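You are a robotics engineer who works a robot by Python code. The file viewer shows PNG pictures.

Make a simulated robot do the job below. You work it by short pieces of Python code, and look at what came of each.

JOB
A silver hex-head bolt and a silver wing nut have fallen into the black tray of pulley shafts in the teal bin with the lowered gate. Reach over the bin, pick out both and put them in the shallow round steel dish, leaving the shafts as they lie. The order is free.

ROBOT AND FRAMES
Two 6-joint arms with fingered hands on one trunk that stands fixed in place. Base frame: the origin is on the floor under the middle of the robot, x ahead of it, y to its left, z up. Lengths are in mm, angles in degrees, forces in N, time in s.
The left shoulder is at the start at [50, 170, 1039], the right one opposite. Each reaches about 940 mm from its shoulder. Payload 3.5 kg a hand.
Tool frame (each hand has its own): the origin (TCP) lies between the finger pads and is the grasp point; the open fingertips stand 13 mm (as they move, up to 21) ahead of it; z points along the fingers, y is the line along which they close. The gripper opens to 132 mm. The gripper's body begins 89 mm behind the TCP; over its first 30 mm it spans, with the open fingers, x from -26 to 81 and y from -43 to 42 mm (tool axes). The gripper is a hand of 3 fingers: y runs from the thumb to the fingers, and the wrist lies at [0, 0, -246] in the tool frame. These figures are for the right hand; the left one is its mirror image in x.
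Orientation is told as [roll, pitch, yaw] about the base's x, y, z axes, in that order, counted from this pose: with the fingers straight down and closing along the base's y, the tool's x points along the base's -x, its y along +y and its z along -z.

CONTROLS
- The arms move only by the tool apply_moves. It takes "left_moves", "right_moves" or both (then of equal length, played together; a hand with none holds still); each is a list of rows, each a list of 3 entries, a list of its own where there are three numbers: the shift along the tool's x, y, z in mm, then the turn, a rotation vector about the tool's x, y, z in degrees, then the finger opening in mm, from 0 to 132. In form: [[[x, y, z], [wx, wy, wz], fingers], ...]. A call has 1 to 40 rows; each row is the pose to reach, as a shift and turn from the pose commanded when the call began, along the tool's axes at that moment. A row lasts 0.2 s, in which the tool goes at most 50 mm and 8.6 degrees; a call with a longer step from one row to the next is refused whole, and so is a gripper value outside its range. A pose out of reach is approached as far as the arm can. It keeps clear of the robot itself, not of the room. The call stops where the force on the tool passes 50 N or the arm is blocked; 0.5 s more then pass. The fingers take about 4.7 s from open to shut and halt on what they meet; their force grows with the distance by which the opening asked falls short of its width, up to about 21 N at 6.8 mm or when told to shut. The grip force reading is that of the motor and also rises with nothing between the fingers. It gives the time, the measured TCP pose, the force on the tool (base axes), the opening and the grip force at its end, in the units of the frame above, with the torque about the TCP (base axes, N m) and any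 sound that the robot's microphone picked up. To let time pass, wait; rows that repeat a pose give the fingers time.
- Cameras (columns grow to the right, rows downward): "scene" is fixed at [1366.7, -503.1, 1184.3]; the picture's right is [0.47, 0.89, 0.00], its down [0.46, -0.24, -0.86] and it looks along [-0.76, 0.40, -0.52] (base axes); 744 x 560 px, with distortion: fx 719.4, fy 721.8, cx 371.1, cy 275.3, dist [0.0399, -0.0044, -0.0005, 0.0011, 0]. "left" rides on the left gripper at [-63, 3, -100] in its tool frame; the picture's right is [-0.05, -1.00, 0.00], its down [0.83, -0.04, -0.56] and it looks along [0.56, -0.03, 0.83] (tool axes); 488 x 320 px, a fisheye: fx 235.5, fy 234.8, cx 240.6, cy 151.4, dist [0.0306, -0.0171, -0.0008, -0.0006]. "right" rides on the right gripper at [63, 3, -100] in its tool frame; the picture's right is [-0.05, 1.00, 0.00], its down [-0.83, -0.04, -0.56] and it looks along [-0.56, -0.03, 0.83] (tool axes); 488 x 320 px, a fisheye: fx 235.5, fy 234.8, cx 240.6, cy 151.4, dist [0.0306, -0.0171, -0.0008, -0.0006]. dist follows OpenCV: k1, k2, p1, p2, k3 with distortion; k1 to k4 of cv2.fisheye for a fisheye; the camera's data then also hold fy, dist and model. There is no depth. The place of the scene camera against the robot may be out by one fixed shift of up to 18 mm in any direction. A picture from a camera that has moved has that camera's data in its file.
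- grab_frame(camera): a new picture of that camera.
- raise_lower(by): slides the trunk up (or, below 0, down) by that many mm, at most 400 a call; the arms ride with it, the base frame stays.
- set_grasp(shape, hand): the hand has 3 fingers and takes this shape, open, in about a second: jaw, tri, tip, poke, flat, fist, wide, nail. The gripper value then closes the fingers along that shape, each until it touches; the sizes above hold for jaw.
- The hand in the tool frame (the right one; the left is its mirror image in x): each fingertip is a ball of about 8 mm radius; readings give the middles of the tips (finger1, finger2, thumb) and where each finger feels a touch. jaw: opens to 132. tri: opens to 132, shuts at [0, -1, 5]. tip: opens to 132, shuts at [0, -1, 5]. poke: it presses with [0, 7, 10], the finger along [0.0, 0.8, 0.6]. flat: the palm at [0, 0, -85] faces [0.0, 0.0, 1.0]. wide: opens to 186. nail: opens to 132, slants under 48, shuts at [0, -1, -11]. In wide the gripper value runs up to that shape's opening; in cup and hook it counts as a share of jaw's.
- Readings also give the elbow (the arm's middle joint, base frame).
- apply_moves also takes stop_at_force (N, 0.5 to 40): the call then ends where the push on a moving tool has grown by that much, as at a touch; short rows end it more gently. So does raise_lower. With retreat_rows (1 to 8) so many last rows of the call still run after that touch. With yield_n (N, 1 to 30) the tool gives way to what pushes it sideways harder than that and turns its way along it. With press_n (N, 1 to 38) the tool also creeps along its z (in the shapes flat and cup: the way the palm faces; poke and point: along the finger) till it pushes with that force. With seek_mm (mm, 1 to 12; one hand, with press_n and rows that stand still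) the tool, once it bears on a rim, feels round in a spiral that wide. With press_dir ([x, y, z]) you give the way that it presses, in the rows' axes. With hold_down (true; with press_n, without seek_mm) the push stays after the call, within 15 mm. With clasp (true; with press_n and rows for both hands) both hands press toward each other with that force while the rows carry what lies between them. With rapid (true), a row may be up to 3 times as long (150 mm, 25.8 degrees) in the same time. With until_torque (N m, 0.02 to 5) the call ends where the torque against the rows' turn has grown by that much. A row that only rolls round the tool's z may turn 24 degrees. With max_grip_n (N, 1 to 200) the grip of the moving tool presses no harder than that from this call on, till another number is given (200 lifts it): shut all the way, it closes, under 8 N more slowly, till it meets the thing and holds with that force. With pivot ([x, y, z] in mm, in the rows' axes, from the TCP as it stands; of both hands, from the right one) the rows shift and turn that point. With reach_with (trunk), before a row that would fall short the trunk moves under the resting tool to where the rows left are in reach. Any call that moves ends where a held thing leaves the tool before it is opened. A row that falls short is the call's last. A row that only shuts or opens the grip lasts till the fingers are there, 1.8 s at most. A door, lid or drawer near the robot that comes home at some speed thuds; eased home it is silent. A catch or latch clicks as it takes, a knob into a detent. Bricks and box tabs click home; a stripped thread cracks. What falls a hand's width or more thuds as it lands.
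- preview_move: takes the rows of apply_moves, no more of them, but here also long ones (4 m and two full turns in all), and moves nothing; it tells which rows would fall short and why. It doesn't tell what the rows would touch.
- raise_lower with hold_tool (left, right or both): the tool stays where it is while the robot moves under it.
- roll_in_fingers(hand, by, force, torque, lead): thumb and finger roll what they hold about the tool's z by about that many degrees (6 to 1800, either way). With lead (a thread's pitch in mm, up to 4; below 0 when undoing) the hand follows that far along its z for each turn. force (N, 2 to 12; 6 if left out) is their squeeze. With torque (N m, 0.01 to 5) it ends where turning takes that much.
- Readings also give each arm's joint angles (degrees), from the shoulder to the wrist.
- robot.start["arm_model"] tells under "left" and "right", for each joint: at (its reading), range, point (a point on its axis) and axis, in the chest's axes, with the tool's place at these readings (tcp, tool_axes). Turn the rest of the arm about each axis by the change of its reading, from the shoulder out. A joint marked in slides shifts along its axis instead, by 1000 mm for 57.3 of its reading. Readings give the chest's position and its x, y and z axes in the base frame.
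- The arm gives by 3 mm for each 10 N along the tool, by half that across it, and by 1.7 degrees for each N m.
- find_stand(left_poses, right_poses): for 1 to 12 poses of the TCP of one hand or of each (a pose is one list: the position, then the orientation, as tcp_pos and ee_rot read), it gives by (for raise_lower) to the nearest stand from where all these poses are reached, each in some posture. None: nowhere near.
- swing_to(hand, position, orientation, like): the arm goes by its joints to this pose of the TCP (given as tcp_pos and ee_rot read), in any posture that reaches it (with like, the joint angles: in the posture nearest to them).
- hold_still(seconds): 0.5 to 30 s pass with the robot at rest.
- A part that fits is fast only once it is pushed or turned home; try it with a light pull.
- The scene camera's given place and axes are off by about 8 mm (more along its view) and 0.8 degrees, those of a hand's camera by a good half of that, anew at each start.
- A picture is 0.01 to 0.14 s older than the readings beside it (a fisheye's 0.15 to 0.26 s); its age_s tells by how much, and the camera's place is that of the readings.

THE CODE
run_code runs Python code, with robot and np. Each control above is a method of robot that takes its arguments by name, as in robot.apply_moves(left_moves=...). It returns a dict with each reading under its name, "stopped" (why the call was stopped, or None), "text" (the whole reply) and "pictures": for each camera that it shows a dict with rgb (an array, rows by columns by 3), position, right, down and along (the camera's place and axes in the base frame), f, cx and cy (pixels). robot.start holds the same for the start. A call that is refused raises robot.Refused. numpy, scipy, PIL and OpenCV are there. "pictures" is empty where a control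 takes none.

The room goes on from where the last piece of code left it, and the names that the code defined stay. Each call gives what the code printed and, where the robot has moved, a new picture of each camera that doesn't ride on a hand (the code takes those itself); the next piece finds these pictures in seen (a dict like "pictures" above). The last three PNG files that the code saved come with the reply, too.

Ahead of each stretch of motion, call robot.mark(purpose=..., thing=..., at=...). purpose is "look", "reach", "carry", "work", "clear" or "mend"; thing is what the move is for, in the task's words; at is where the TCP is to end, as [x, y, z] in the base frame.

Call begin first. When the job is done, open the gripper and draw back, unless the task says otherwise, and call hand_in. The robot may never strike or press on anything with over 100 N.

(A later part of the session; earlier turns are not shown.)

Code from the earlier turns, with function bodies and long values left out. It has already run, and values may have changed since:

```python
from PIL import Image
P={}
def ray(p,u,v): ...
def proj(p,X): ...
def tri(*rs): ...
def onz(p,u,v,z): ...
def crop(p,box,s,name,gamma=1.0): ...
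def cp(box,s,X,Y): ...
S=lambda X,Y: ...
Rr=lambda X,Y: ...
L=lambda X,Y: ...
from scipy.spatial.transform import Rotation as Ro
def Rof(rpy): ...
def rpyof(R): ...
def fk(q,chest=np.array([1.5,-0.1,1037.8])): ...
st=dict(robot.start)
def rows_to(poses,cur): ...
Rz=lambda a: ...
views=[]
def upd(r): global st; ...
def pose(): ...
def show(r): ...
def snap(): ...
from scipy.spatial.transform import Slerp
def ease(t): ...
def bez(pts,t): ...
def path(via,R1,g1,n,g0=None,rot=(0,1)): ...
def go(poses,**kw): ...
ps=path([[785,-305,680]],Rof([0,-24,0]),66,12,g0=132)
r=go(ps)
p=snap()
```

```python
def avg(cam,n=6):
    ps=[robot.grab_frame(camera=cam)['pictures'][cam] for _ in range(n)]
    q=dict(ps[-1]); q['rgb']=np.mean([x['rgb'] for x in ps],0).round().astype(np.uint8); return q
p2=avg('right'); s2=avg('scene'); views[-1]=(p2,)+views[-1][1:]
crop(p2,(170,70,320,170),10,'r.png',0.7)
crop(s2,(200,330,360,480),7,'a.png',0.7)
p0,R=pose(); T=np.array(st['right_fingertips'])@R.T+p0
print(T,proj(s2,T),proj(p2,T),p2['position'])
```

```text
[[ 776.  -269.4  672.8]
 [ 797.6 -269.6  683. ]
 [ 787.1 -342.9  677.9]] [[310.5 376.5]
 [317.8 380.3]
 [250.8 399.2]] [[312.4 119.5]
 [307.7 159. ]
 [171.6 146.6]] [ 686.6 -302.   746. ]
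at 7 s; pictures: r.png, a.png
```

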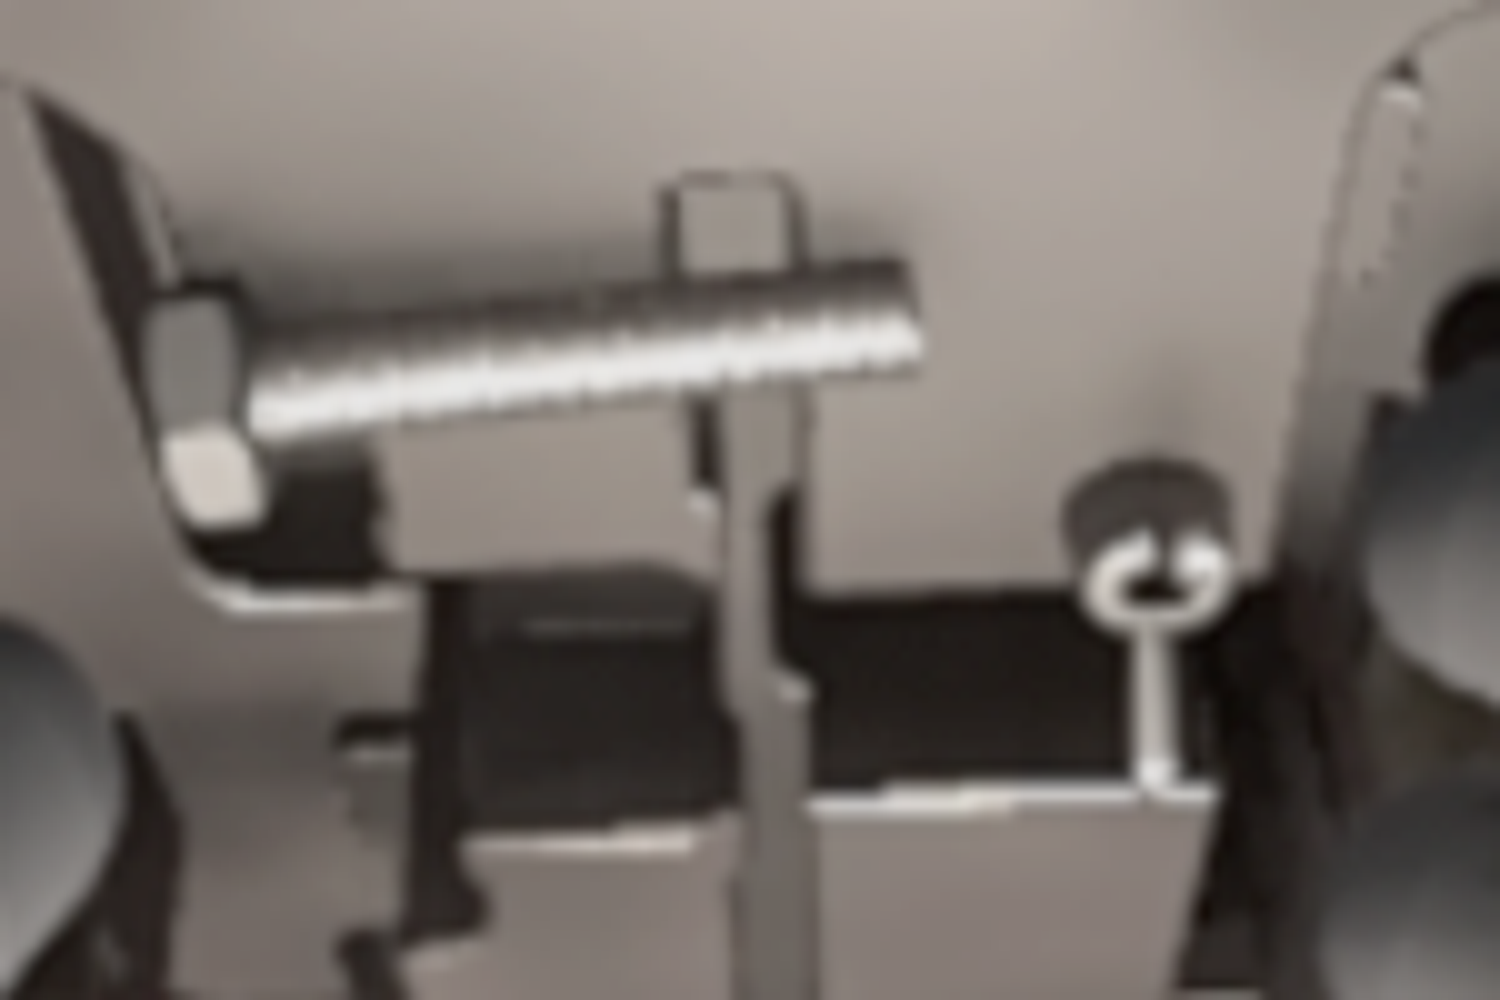

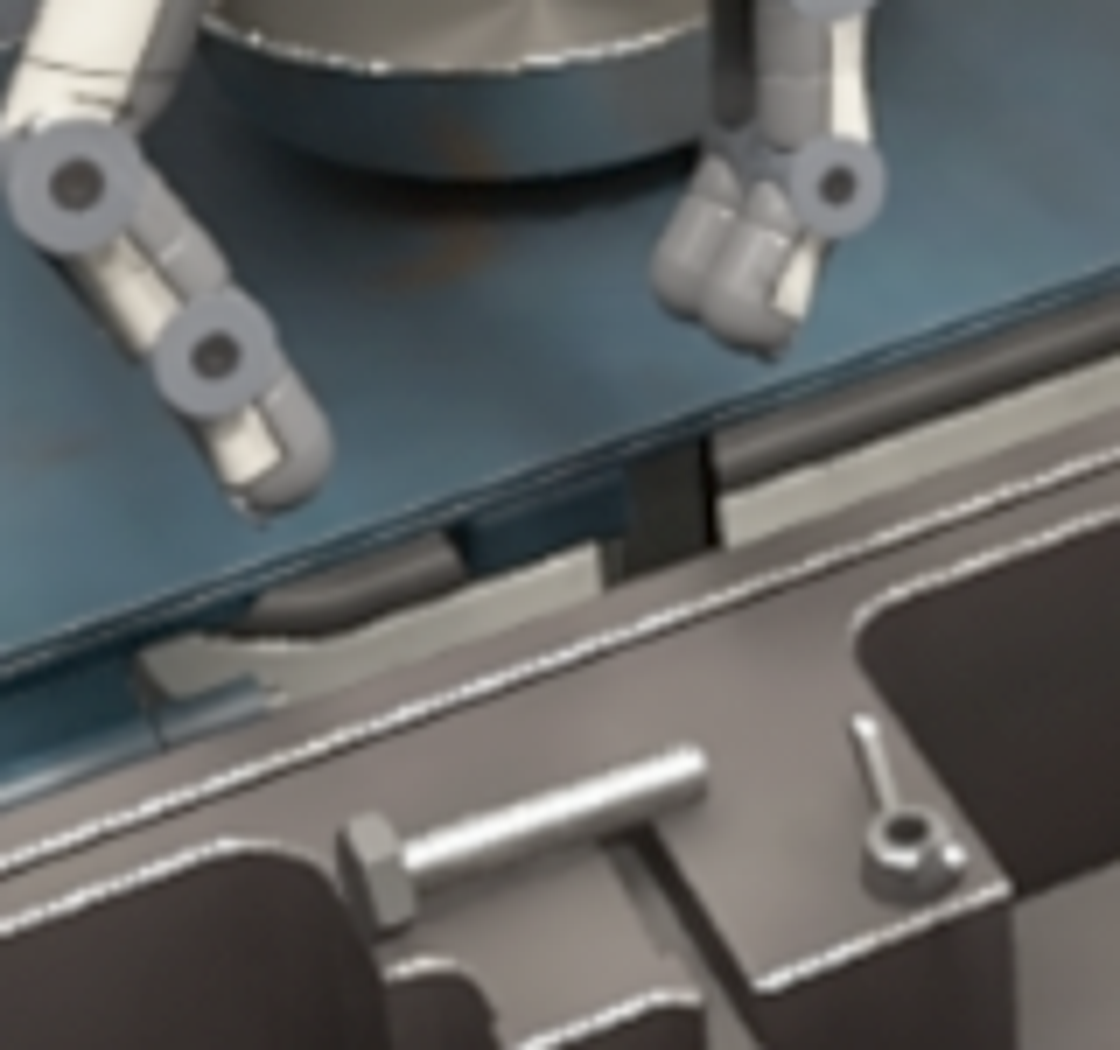

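```python
r=robot.grab_frame(camera='right'); print(r['text'])
from PIL import ImageDraw
def sphere(p,c,rad):
    d=c-p['position']; D=np.linalg.norm(d); d/=D
    a=np.cross(d,[0,0,1.]);a/=np.linalg.norm(a);b=np.cross(d,a)
    t=np.linspace(0,2*np.pi,40)
    return proj(p,c+rad*(np.outer(np.cos(t),a)+np.outer(np.sin(t),b)))
def overlay(p,box,s,name,curves,gamma=0.6):
    crop(p,box,s,name,gamma); im=Image.open(name); d=ImageDraw.Draw(im)
    for c in curves:
        q=(np.array(c)-box[:2]+.5)*s-.5
        if len(q)==1: d.ellipse([q[0,0]-3,q[0,1]-3,q[0,0]+3,q[0,1]+3],fill=(255,0,0))
        else: d.line([tuple(x) for x in q],fill=(0,255,0),width=1)
    im.save(name)
def tips(v): return v[3]@v[2].T+v[1]
overlay(p2,(110,80,400,220),5,'r.png',[sphere(p2,t,8) for t in tips(views[2])])
overlay(views[1][0],(70,90,430,200),4,'b.png',[sphere(views[1][0],t,8) for t in tips(views[1])])
```

```text
taken
at 7 s; pictures: r.png, b.png
```

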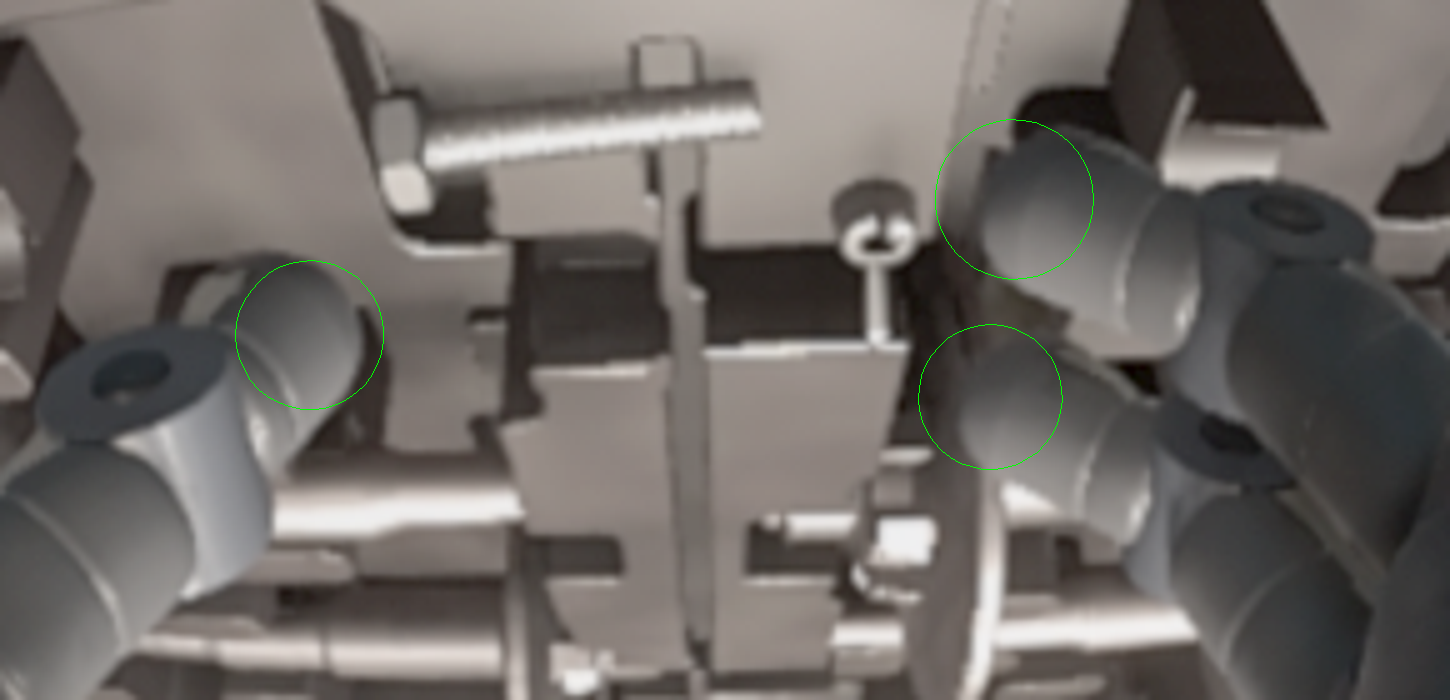

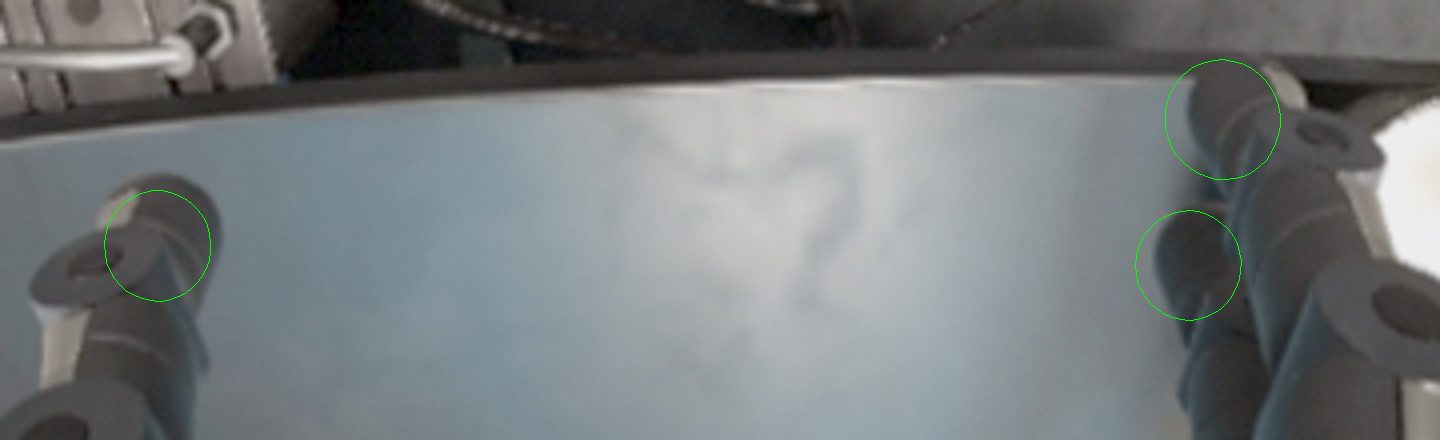

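```python
from scipy.optimize import least_squares
def adj(p,x):
    A=np.stack([p['right'],p['down'],p['along']],1)
    q=dict(p); q['position']=p['position']+A@x[:3]
    B=A@Ro.from_rotvec(x[3:],degrees=True).as_matrix()
    q['right'],q['down'],q['along']=B.T; return q
sc=lambda X,Y:('s',cp((220,400),8,X,Y)); v0=lambda X,Y:(0,cp((270,180),12,X,Y)); v2=lambda X,Y:(2,cp((170,70),10,X,Y)); lc=lambda X,Y:('l',cp((408,0),12,X,Y))
OBS={'C1':[sc(995,455),v0(695,420),v2(1272,578)],'C2':[sc(705,570),v0(478,428),v2(805,597)],
'C3':[sc(1120,648),v0(655,510),v2(1218,790)],'C4':[sc(822,755),v0(445,525),v2(808,802)],
'nut':[sc(875,388),v0(650,402),v2(1157,583)],'wingfar':[sc(932,418),v0(648,495),v2(1155,772)],
'btip':[sc(640,325),v0(575,295),v2(915,315),lc(385,45)],'bhead':[sc(268,435),v0(265,350),v2(203,402),lc(615,155)],
'dish':[('s',cp((200,265),7,535,450)),(0,(363.25,107.75)),('l',(390.75,101.75))],
'g1':[('s',(436,266)),(0,(467.7,85.7)),('l',(234.3,112.8))],'g2':[('s',(510,316)),(0,(449.3,157.8)),('l',(238.3,9.8))],
'p1':[('s',cp((500,160),8,218,200)),('l',cp((150,0),8,628,75))],'p2':[('s',cp((500,160),8,465,135)),('l',cp((150,0),8,112,85))]}
T2=tips(views[2]);T0=tips(views[0])
KNOWN=[('s',[671.7,137.1,883],(547.1,98.7),1.5),('s',[648.2,137.1,882.7],(534.6,93.7),1.5),('s',[658.7,-11.8,883.7],(443.4,114.6),1.5),('s',T0[1],(127.6,149.9),1.5),
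('s',T2[2],(239.6,394.6),2),('s',T2[1],(306.7,371.7),2),
(0,T0[0],cp((70,90),4,1245,117),2.5),(0,T0[1],cp((70,90),4,1209,263),2.5),(0,T0[2],cp((70,90),4,162,233),2.5),
(2,T2[0],cp((110,80),5,1058,205),6),(2,T2[1],cp((110,80),5,1030,410),6),(2,T2[2],cp((110,80),5,282,330),4)]
def cam(k,x):
    if k=='s': return adj(P['scene'],x[0:6])
    if k=='l': return adj(P['left'],x[12:18])
    return adj(views[k][0],x[6:12])
def BA():
    names=list(OBS); z=np.zeros(18)
    X0=np.concatenate([tri(*[ray(cam(k,z),*uv) for k,uv in OBS[n]])[0] for n in names])
    sig=np.array([8,8,10,.6,.6,.6]+[3,3,4,.4,.4,.4]*2)
    def f(x):
        res=[x[:18]/sig]; C={k:cam(k,x) for k in ['s','l']+list(range(len(views)))}
        for i,n in enumerate(names):
            for k,uv in OBS[n]: res.append((proj(C[k],x[18+3*i:21+3*i])[0]-uv)/0.7)
        for k,X,uv,s in KNOWN: res.append((proj(C[k],np.array(X))[0]-uv)/s)
        return np.concatenate(res)
    s=least_squares(f,np.concatenate([z,X0]),loss='soft_l1',f_scale=2)
    cov=np.linalg.inv(s.jac.T@s.jac); sd=np.sqrt(np.diag(cov))
    print('cams',s.x[:18].reshape(3,6),'rms',np.sqrt(np.mean(s.fun**2)))
    pts={n:s.x[18+3*i:21+3*i] for i,n in enumerate(names)}
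    for i,n in enumerate(names): print(n,pts[n],sd[18+3*i:21+3*i])
    return s.x[:18],pts
CX,PT=BA()
```

```text
cams [[ 6.1 -0.4  4.4 -0.7  0.5  0.9]
 [-0.3 -0.4  5.3  0.  -0.4 -0.3]
 [ 1.9 -1.4  2.9  0.2 -0.1 -0. ]] rms 0.5572804778938142
C1 [ 861.3 -258.9  611.6] [1.3 0.9 1.1]
C2 [ 861.3 -301.9  611.8] [1.4 0.9 1.1]
C3 [ 898.  -259.3  610.3] [1.4 0.9 1.2]
C4 [ 896.2 -302.   611.4] [1.5 0.9 1.1]
nut [ 850.2 -271.5  619.9] [1.3 0.9 1.1]
wingfar [ 866.7 -270.9  628.7] [1.4 0.9 1.1]
btip [ 820.3 -292.6  616.2] [1.2 0.8 1.2]
bhead [ 820.6 -347.   622. ] [1.3 1.  1.2]
dish [ 600.  -232.2  604.7] [1.4 1.2 1.7]
g1 [540.   68.2 584.1] [1.8 1.9 2.5]
g2 [726.4  69.7 600.1] [1.6 1.6 2. ]
p1 [724.2  74.7 798.5] [1.6 1.5 1.6]
p2 [724.2 124.8 798.5] [1.7 1.8 1.7]
at 7 s; pictures: none, as the robot has not moved
```

```python
ZS=611.6
Rn=Rof([13,-32,-7])
mid_t=np.array([5.7,-0.5,-7.])
fin=np.array([850.2,-271.5,ZS+8.8])-Rn@mid_t
hov=fin+[-8,0,25]
print(fin,hov)
print(robot.preview_move(right_moves=rows_to([(hov,Rn,36),(fin,Rn,36),(fin+[4,0,-3],Rn,36)],pose()))['text'])
ps=path([hov+[-18,-3,22],hov],Rn,36,7,g0=62)
r=go(ps)
p3=avg('right'); s3=avg('scene'); views.append((p3,*pose(),np.array(st['right_fingertips'])))
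c3=cam(3,CX); cs=adj(s3,CX[:6]); T=tips(views[3]); print(T)
overlay(c3,(140,60,360,220),6,'r.png',[sphere(c3,t,rr) for t,rr in zip(T,[8,8,9])]+[proj(c3,PT[k]) for k in ['C1','C2','C3','C4','nut','wingfar']])
overlay(cs,(260,360,390,480),9,'a.png',[sphere(cs,t,rr) for t,rr in zip(T,[8,8,9])])
```

```text
[ 858.8 -270.5  617.7] [ 850.8 -270.5  642.7]
every row is in reach
right fingertips at the last pose, as now bent (base frame): [[852.0, -233.0, 616.0], [872.0, -236.0, 628.0], [863.0, -307.0, 607.0]]
time: 9.0
right_tcp_pos: [850.0, -269.8, 643.2]
right_ee_rot: [13.0, -31.7, -7.0]
right_contact_force: [0.8, -0.3, 0.6]
right_ft_torque: [-0.02, 0.04, 0.03]
right_opening: 36.3
right_grasp_force: 0.0
right_shape: nail
right_fingertips: [[12.4, 24.9, -11.3], [-11.8, 25.1, -11.7], [0.5, -25.9, -12.8]]
right_joint angles: [11.8, 87.3, 0.0, 15.0, 18.4, -57.9, -104.3]
right_elbow: [620.1, -289.1, 852.7]
right joints allow a turn about the tool's z of: [270.0, -60.0]
trunk travel left (down, up): [-364.0, 346.0]
chest position: [0.8, -0.5, 880.1]
chest axes: [[1.0, 0.0, -0.0012], [0.0, 1.0, 0.0003], [0.0012, -0.0003, 1.0]]
[[ 833.5 -245.9  650.8]
 [ 853.7 -248.3  663.9]
 [ 842.7 -297.2  648.6]]
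at 9 s; pictures: scene, r.png, a.png
```

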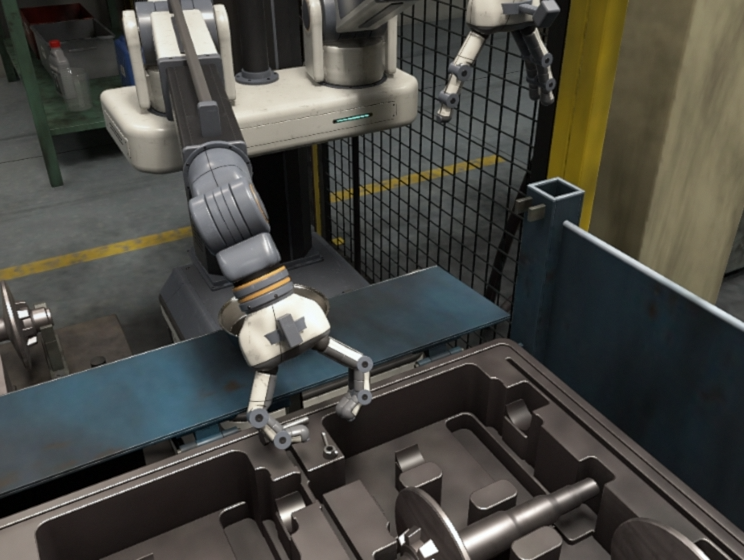

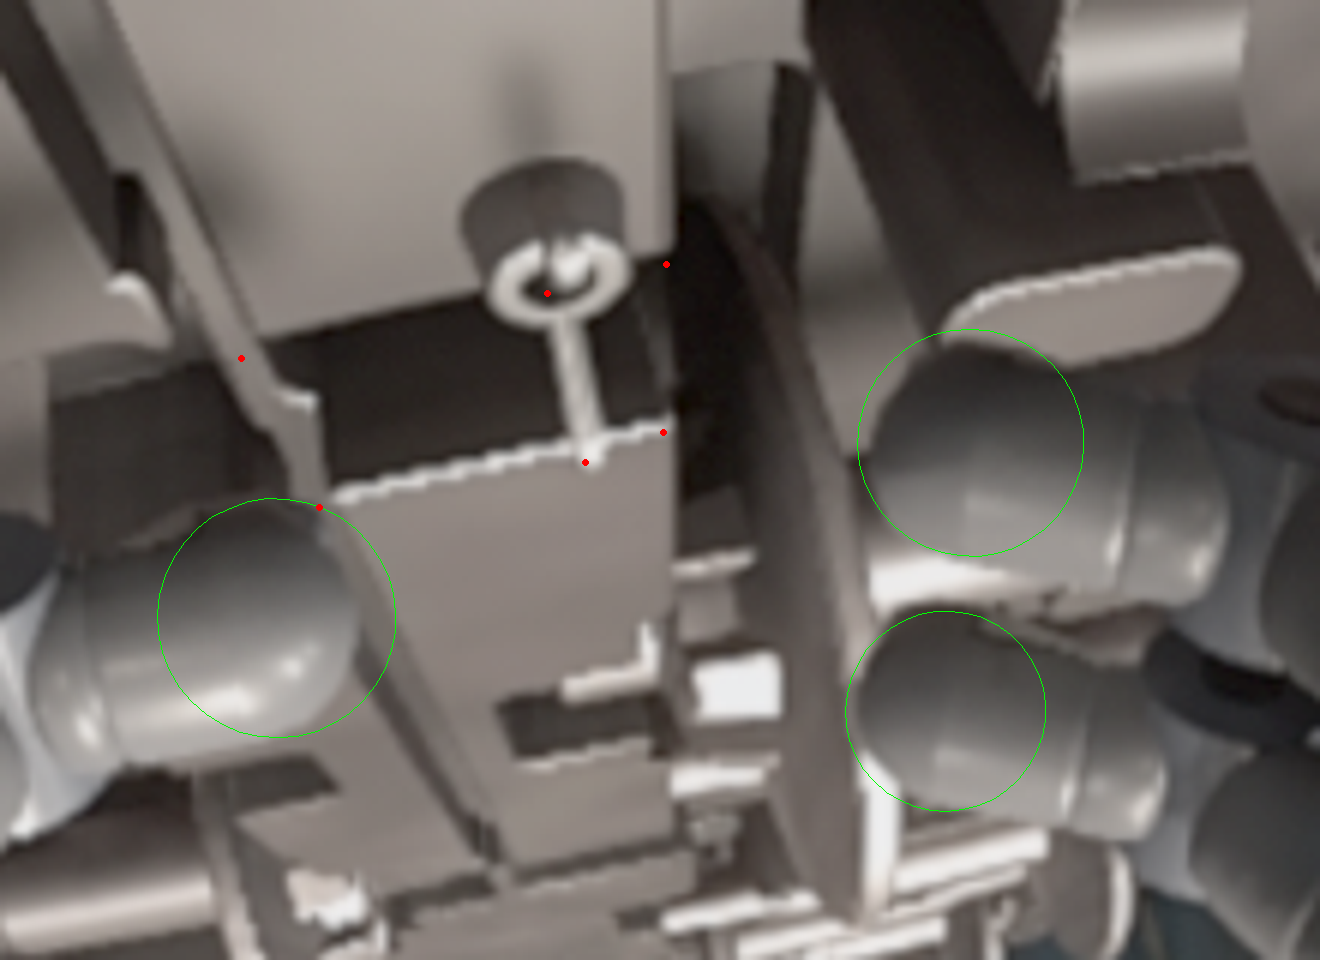

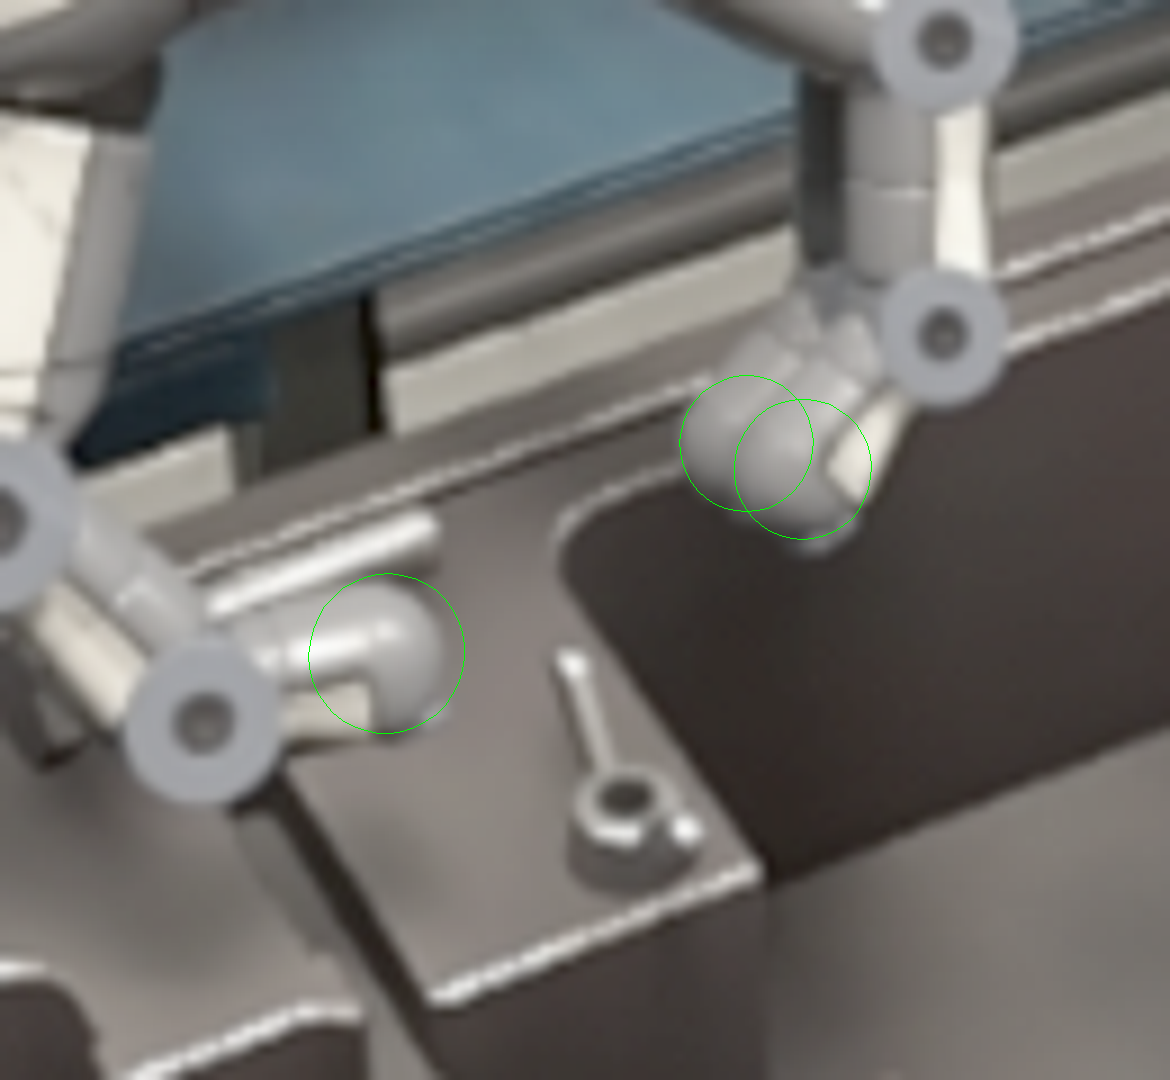

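```python
v3=lambda X,Y:(3,cp((140,60),6,X,Y))
for k,uv in {'C1':(672,248),'C2':(248,340),'C3':(672,420),'C4':(332,498),'nut':(558,280),'wingfar':(588,450)}.items(): OBS[k].append(v3(*uv))
OBS['wingnear']=[sc(825,268),v3(568,268)]
OBS['nutbase']=[('s',cp((260,360),9,627,848)),v3(543,212),v2(1147,510)]
T3=tips(views[3])
KNOWN+=[('s',T3[1],cp((260,360),9,800,470),1.5),('s',T3[2],cp((260,360),9,368,655),2),(3,T3[0],cp((140,60),6,980,460),2.5),(3,T3[1],cp((140,60),6,958,715),2.5),(3,T3[2],cp((140,60),6,245,625),4)]
CX,PT=BA()
def tipsat(g):
    h=(g+14.6)/2
    return np.array([[12.4,h-.5,-11.3],[-11.8,h-.4,-11.7],[.5,-h-.5,-12.8]])
for rpy in [[13,-32,-7],[14,-33,-7],[14,-33,-10],[14,-34,-10]]:
    Rn=Rof(rpy); t=tipsat(13)@Rn.T; m=(t[0]+t[2])/2
    fin=np.array([PT['nut'][0],PT['nut'][1]+1,PT['C1'][2]+9])-m
    print(rpy,fin,'\n',t+fin-[*PT['nut'][:2],PT['C1'][2]],np.linalg.norm(fin-246*Rn[:,2]-[49.8,-170,881]))
print(np.linalg.norm(pose()[0]-246*pose()[1][:,2]-[49.8,-170,881]))
```

```text
cams [[ 7.8  0.5  3.3 -0.6  0.4  0.8]
 [-0.5 -0.   5.1  0.3 -0.3 -0.3]
 [ 0.9 -0.7  2.7  0.2 -0.1 -0.1]] rms 0.6596374711733094
C1 [ 861.2 -257.9  610.1] [1.1 0.6 0.9]
C2 [ 861.2 -301.   610.3] [1.1 0.7 0.9]
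C3 [ 898.  -258.1  608.9] [1.2 0.7 0.8]
C4 [ 896.6 -300.7  610.2] [1.2 0.7 0.8]
nut [ 850.3 -270.4  618.7] [1.1 0.6 0.8]
wingfar [ 866.8 -270.2  627.5] [1.1 0.6 0.8]
btip [ 820.6 -292.1  615.4] [1.  0.7 1. ]
bhead [ 820.9 -346.8  621.2] [1.1 0.8 1. ]
dish [ 599.2 -231.4  603.8] [1.3 1.2 1.6]
g1 [538.7  69.5 583.7] [1.8 1.8 2.4]
g2 [725.6  71.2 599.6] [1.5 1.5 1.9]
p1 [723.6  75.9 798.4] [1.6 1.5 1.6]
p2 [723.6 126.2 798.5] [1.7 1.7 1.7]
wingnear [ 835.5 -270.2  628.1] [1.1 0.6 0.8]
nutbase [ 850.6 -270.3  610.6] [1.1 0.6 0.9]
[13, -32, -7] [ 862.2 -267.7  612.7] 
 [[ -4.6  15.3   7.9]
 [ 15.6  12.8  21. ]
 [  4.6 -13.3  10.1]] 696.3581655940814
[14, -33, -7] [ 862.3 -267.5  612.9] 
 [[ -4.7  15.3   7.9]
 [ 15.2  12.8  21.5]
 [  4.7 -13.3  10.1]] 694.0645716875449
[14, -33, -10] [ 862.4 -268.1  612.9] 
 [[ -4.   15.5   7.9]
 [ 15.8  12.   21.5]
 [  4.  -13.5  10.1]] 690.8220148591882
[14, -34, -10] [ 862.5 -268.1  613.1] 
 [[ -3.9  15.5   7.8]
 [ 15.6  12.   21.7]
 [  3.9 -13.5  10.2]] 687.6814609831113
683.6570486266303
at 9 s; pictures: none, as the robot has not moved
```

```python
Rn=Rof([13.5,-32.5,-9]); fin=np.array([862.4,-267.8,612.8])
robot.mark(purpose='reach',thing='silver wing nut',at=list(map(float,fin)))
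ps=path([fin+[0,0,17],fin+[0,0,6]],Rn,28,5)
ps+=[(fin+[0,0,z],Rn,28) for z in [4.5,3.2,2.2,1.2,0.2,-0.8,-1.6]]
r=go(ps,stop_at_force=2.5)
def look(boxr=(140,60,360,220),boxs=(260,380,390,500),sr=6,ss=8):
    p=avg('right',3); s=avg('scene',3); views.append((p,*pose(),np.array(st['right_fingertips'])))
    c=cam(len(views)-1,CX); cs=adj(s,CX[:6]); T=tips(views[-1]); print('view',len(views)-1,'tips',T)
    overlay(c,boxr,sr,'r.png',[sphere(c,t,8) for t in T])
    overlay(cs,boxs,ss,'a.png',[sphere(cs,t,8) for t in T])
    return c,cs
c,cs=look()
```

```text
time: 12.2
right_tcp_pos: [862.0, -268.5, 616.0]
right_ee_rot: [13.6, -32.8, -8.9]
right_contact_force: [-0.4, -0.9, 1.8]
right_ft_torque: [-0.04, -0.03, -0.04]
right_opening: 28.0
right_grasp_force: 0.1
right_shape: nail
right_fingertips: [[12.8, 21.7, -11.1], [-12.2, 21.7, -10.6], [0.5, -22.9, -12.2]]
right_touch: [-, -, [5.1, -23.7, -4.5]]
right_joint angles: [11.4, 84.7, 0.0, 15.5, 18.7, -53.9, -103.5]
right_elbow: [625.7, -287.5, 828.9]
right joints allow a turn about the tool's z of: [270.0, -70.0]
trunk travel left (down, up): [-367.0, 343.0]
chest position: [0.7, -0.4, 880.1]
chest axes: [[1.0, 0.0, -0.0011], [0.0, 1.0, 0.0002], [0.0011, -0.0002, 1.0]]
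stopped in row 12 (right hand): the force on the tool changed by as much as was asked; the commanded pose now lies on the row's line, as far along as the tool got
view 4 tips [[ 845.7 -247.2  622.4]
 [ 866.8 -250.4  635.6]
 [ 854.2 -292.7  621.2]]
at 12 s; pictures: scene, r.png, a.png
```

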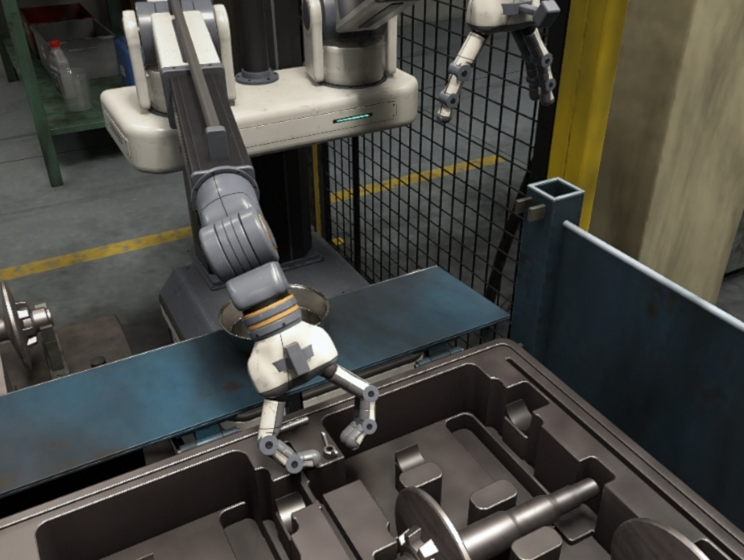

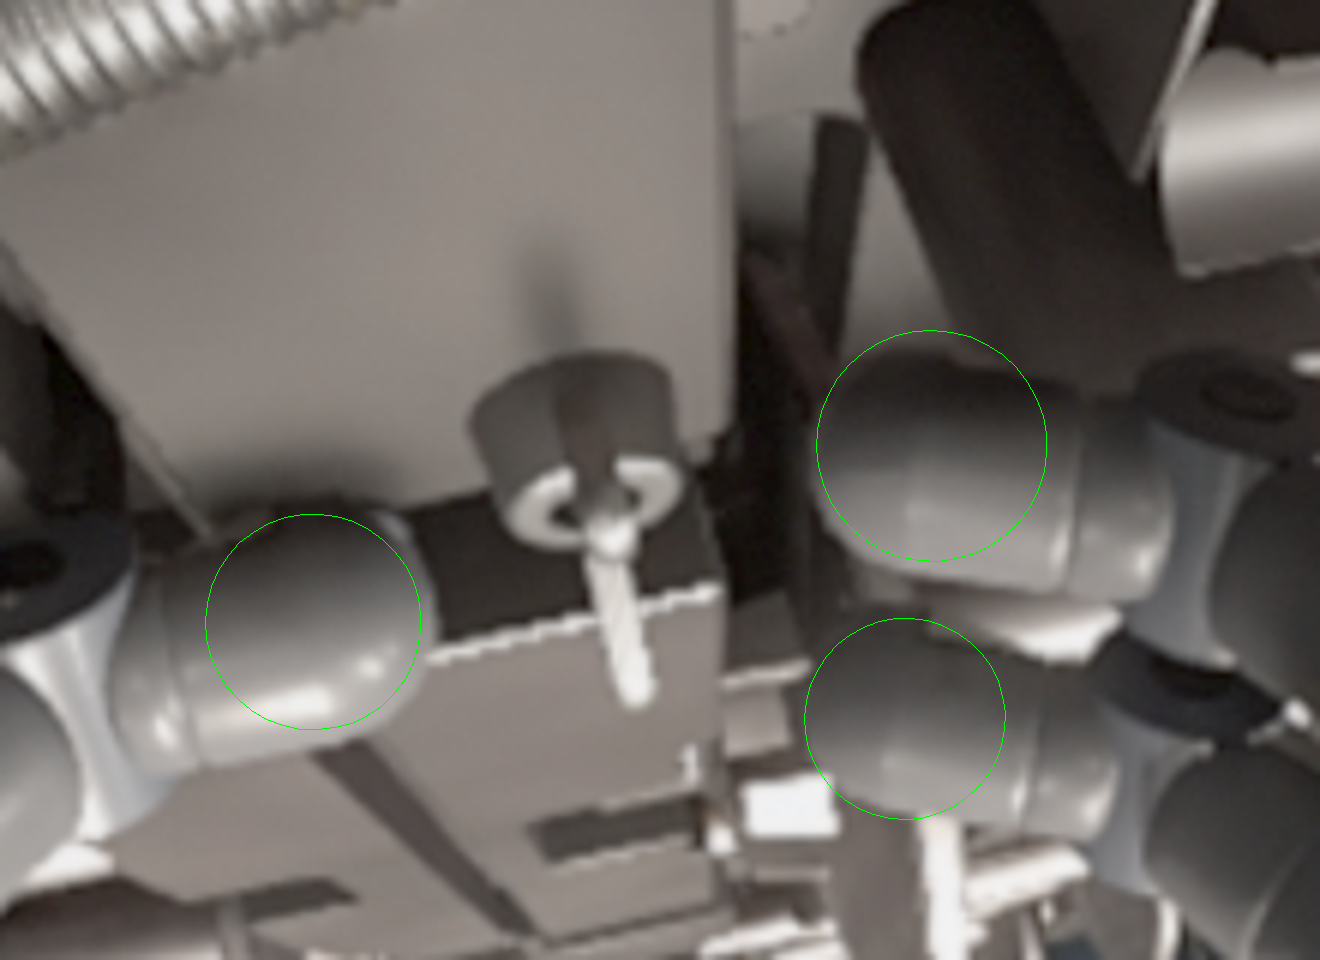

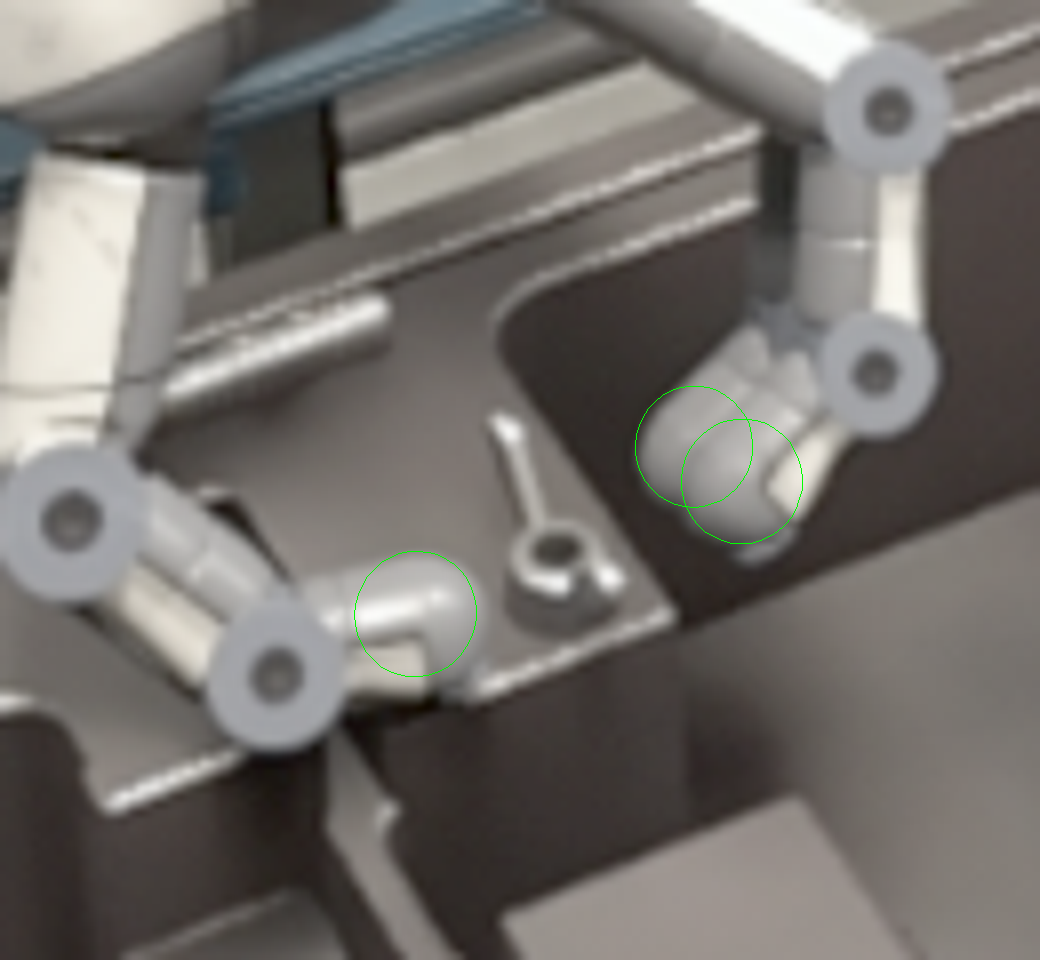

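```python
def T2v(a,b,boxr=(140,60),boxs=(260,380),sr=6,ss=8): return tri(ray(c,*cp(boxr,sr,*a)),ray(cs,*cp(boxs,ss,*b)))
print('top',T2v((594,500),(555,551)))
print('base',T2v((572,410),(557,595)))
print('thumb',T2v((316,622),(412,614)))
print('f1',T2v((925,462),(697,450)))
print('wn',T2v((612,538),(508,428)),'wf',T2v((636,688),(610,578)))
print('C1',T2v((735,445),(678,615)))
```

```text
top (array([ 850.4, -270.6,  618.5]), [0.0, 0.0])
base (array([ 850.7, -270.7,  610.7]), [0.1, 0.1])
thumb (array([ 854. , -292.8,  621.2]), [0.3, 0.3])
f1 (array([ 847. , -247.6,  623. ]), [0.1, 0.1])
wn (array([ 835.7, -270.4,  628.1]), [0.1, 0.1]) wf (array([ 866.9, -270.3,  627.8]), [0.2, 0.2])
C1 (array([ 862.1, -258.2,  611. ]), [0.1, 0.1])
at 12 s; pictures: none, as the robot has not moved
```

```python
p0,Rc=pose()
ps=[(p0+[0,0,dz],Rc,g) for dz,g in [(0,24),(-.3,20),(-.6,16),(-.9,7),(-1.2,7),(-1.5,7),(-1.7,7),(-1.7,7),(-1.7,7)]]
r=go(ps,max_grip_n=5)
c,cs=look()
```

```text
time: 15.9
right_tcp_pos: [862.4, -268.3, 613.9]
right_ee_rot: [13.7, -32.8, -9.0]
right_contact_force: [0.8, 2.1, 4.5]
right_mean force: [-0.23, 2.36, 3.07]
right_ft_torque: [-0.02, 0.03, -0.02]
right_opening: 8.7
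right_grasp_force: 5.0
right_shape: nail
right_fingertips: [[12.2, 13.1, -10.6], [-11.9, 11.3, -11.0], [-0.1, -10.1, -12.9]]
right_touch: [[14.0, 7.9, -5.6], [-11.4, 4.3, -9.9], [3.9, -5.7, -9.8]]
right_joint angles: [11.3, 84.6, 0.0, 15.5, 18.8, -53.8, -103.5]
right_elbow: [627.3, -286.2, 825.9]
right joints allow a turn about the tool's z of: [270.0, -70.0]
trunk travel left (down, up): [-367.0, 343.0]
chest position: [0.6, -0.3, 880.2]
chest axes: [[1.0, 0.0, -0.001], [0.0, 1.0, 0.0001], [0.001, -0.0001, 1.0]]
view 5 tips [[ 846.7 -255.5  618.6]
 [ 866.4 -260.5  631.6]
 [ 855.  -280.2  622.5]]
at 16 s; pictures: scene, r.png, a.png
```

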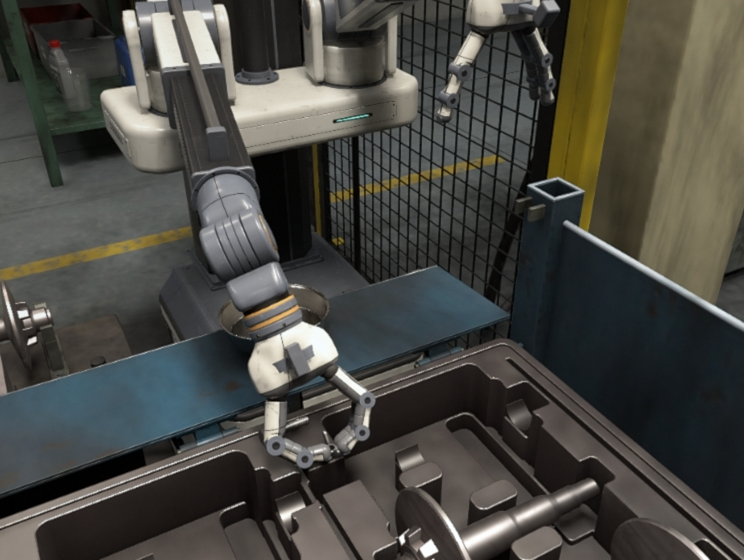

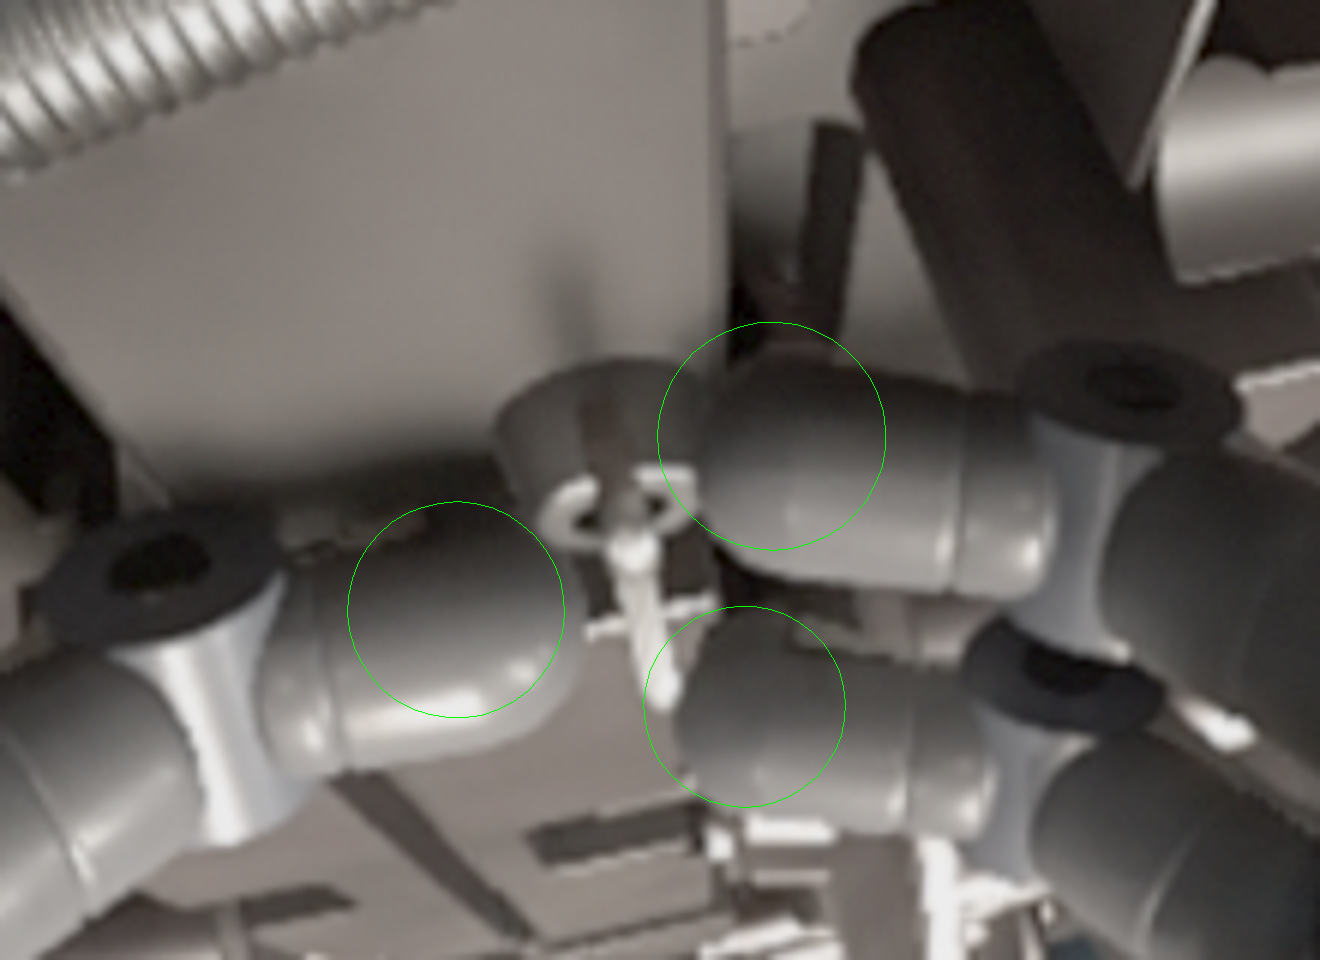

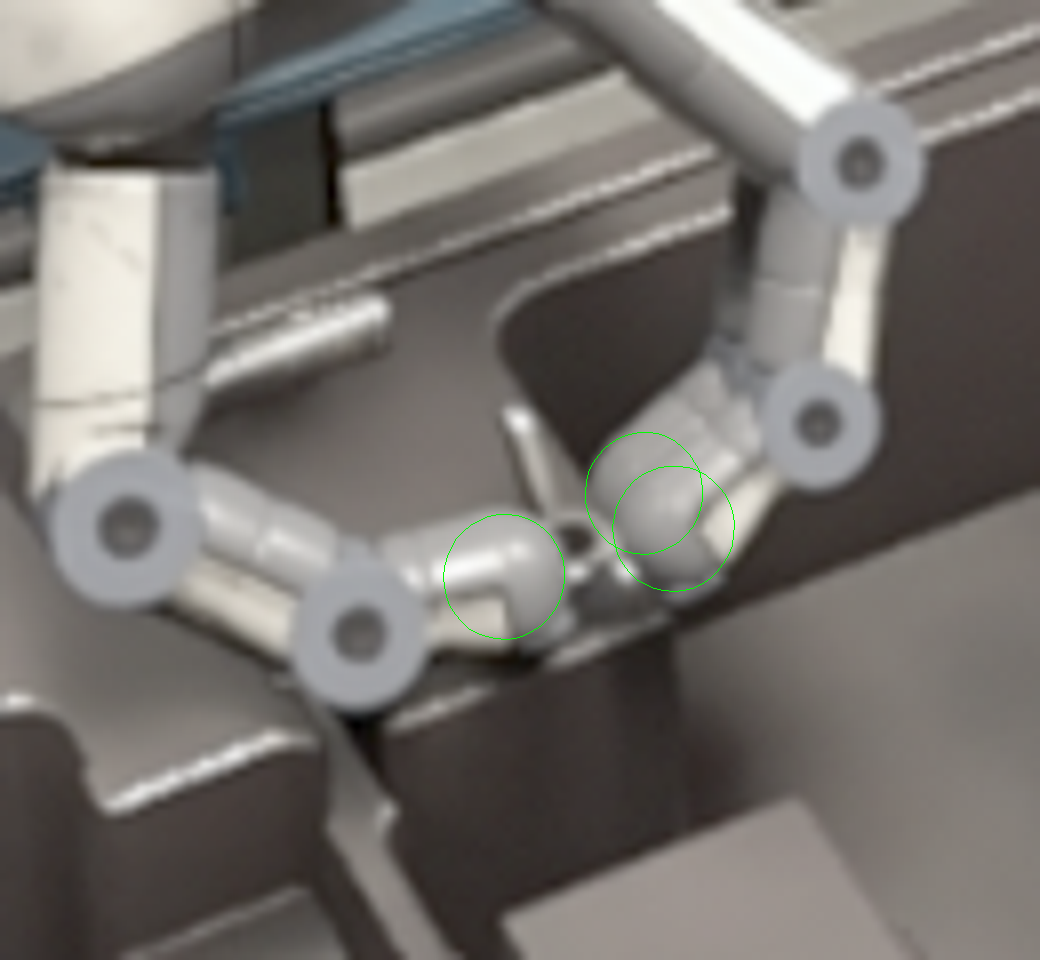

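```python
robot.mark(purpose='carry',thing='silver wing nut',at=[606,-212,608])
p0,Rc=pose()
ps=[(p0+[-dz*0.15,0,dz],Rc,0) for dz in [0.3,1.2,3,6,11,17,22]]
r=go(ps,max_grip_n=5)
c,cs=look()
```

```text
time: 17.6
right_tcp_pos: [859.6, -268.2, 631.9]
right_ee_rot: [13.7, -32.7, -9.0]
right_contact_force: [0.4, -0.6, 0.5]
right_ft_torque: [0.0, 0.02, -0.01]
right_opening: 0.1
right_grasp_force: 2.7
right_shape: nail
right_fingertips: [[12.0, 7.2, -10.9], [-12.1, 7.4, -9.6], [-0.3, -6.6, -11.9]]
right_joint angles: [11.4, 86.2, 0.0, 15.3, 18.4, -55.3, -102.9]
right_elbow: [622.9, -283.5, 843.3]
right joints allow a turn about the tool's z of: [270.0, -70.0]
trunk travel left (down, up): [-366.0, 344.0]
chest position: [0.8, -0.5, 880.1]
chest axes: [[1.0, 0.0, -0.0012], [0.0, 1.0, 0.0003], [0.0012, -0.0003, 1.0]]
stopped in row 7 (right hand): the held thing left the tool; the commanded pose is now the measured one
view 6 tips [[ 843.8 -261.2  635.8]
 [ 864.5 -264.   647.8]
 [ 853.1 -276.5  640.5]]
at 18 s; pictures: scene, r.png, a.png
```

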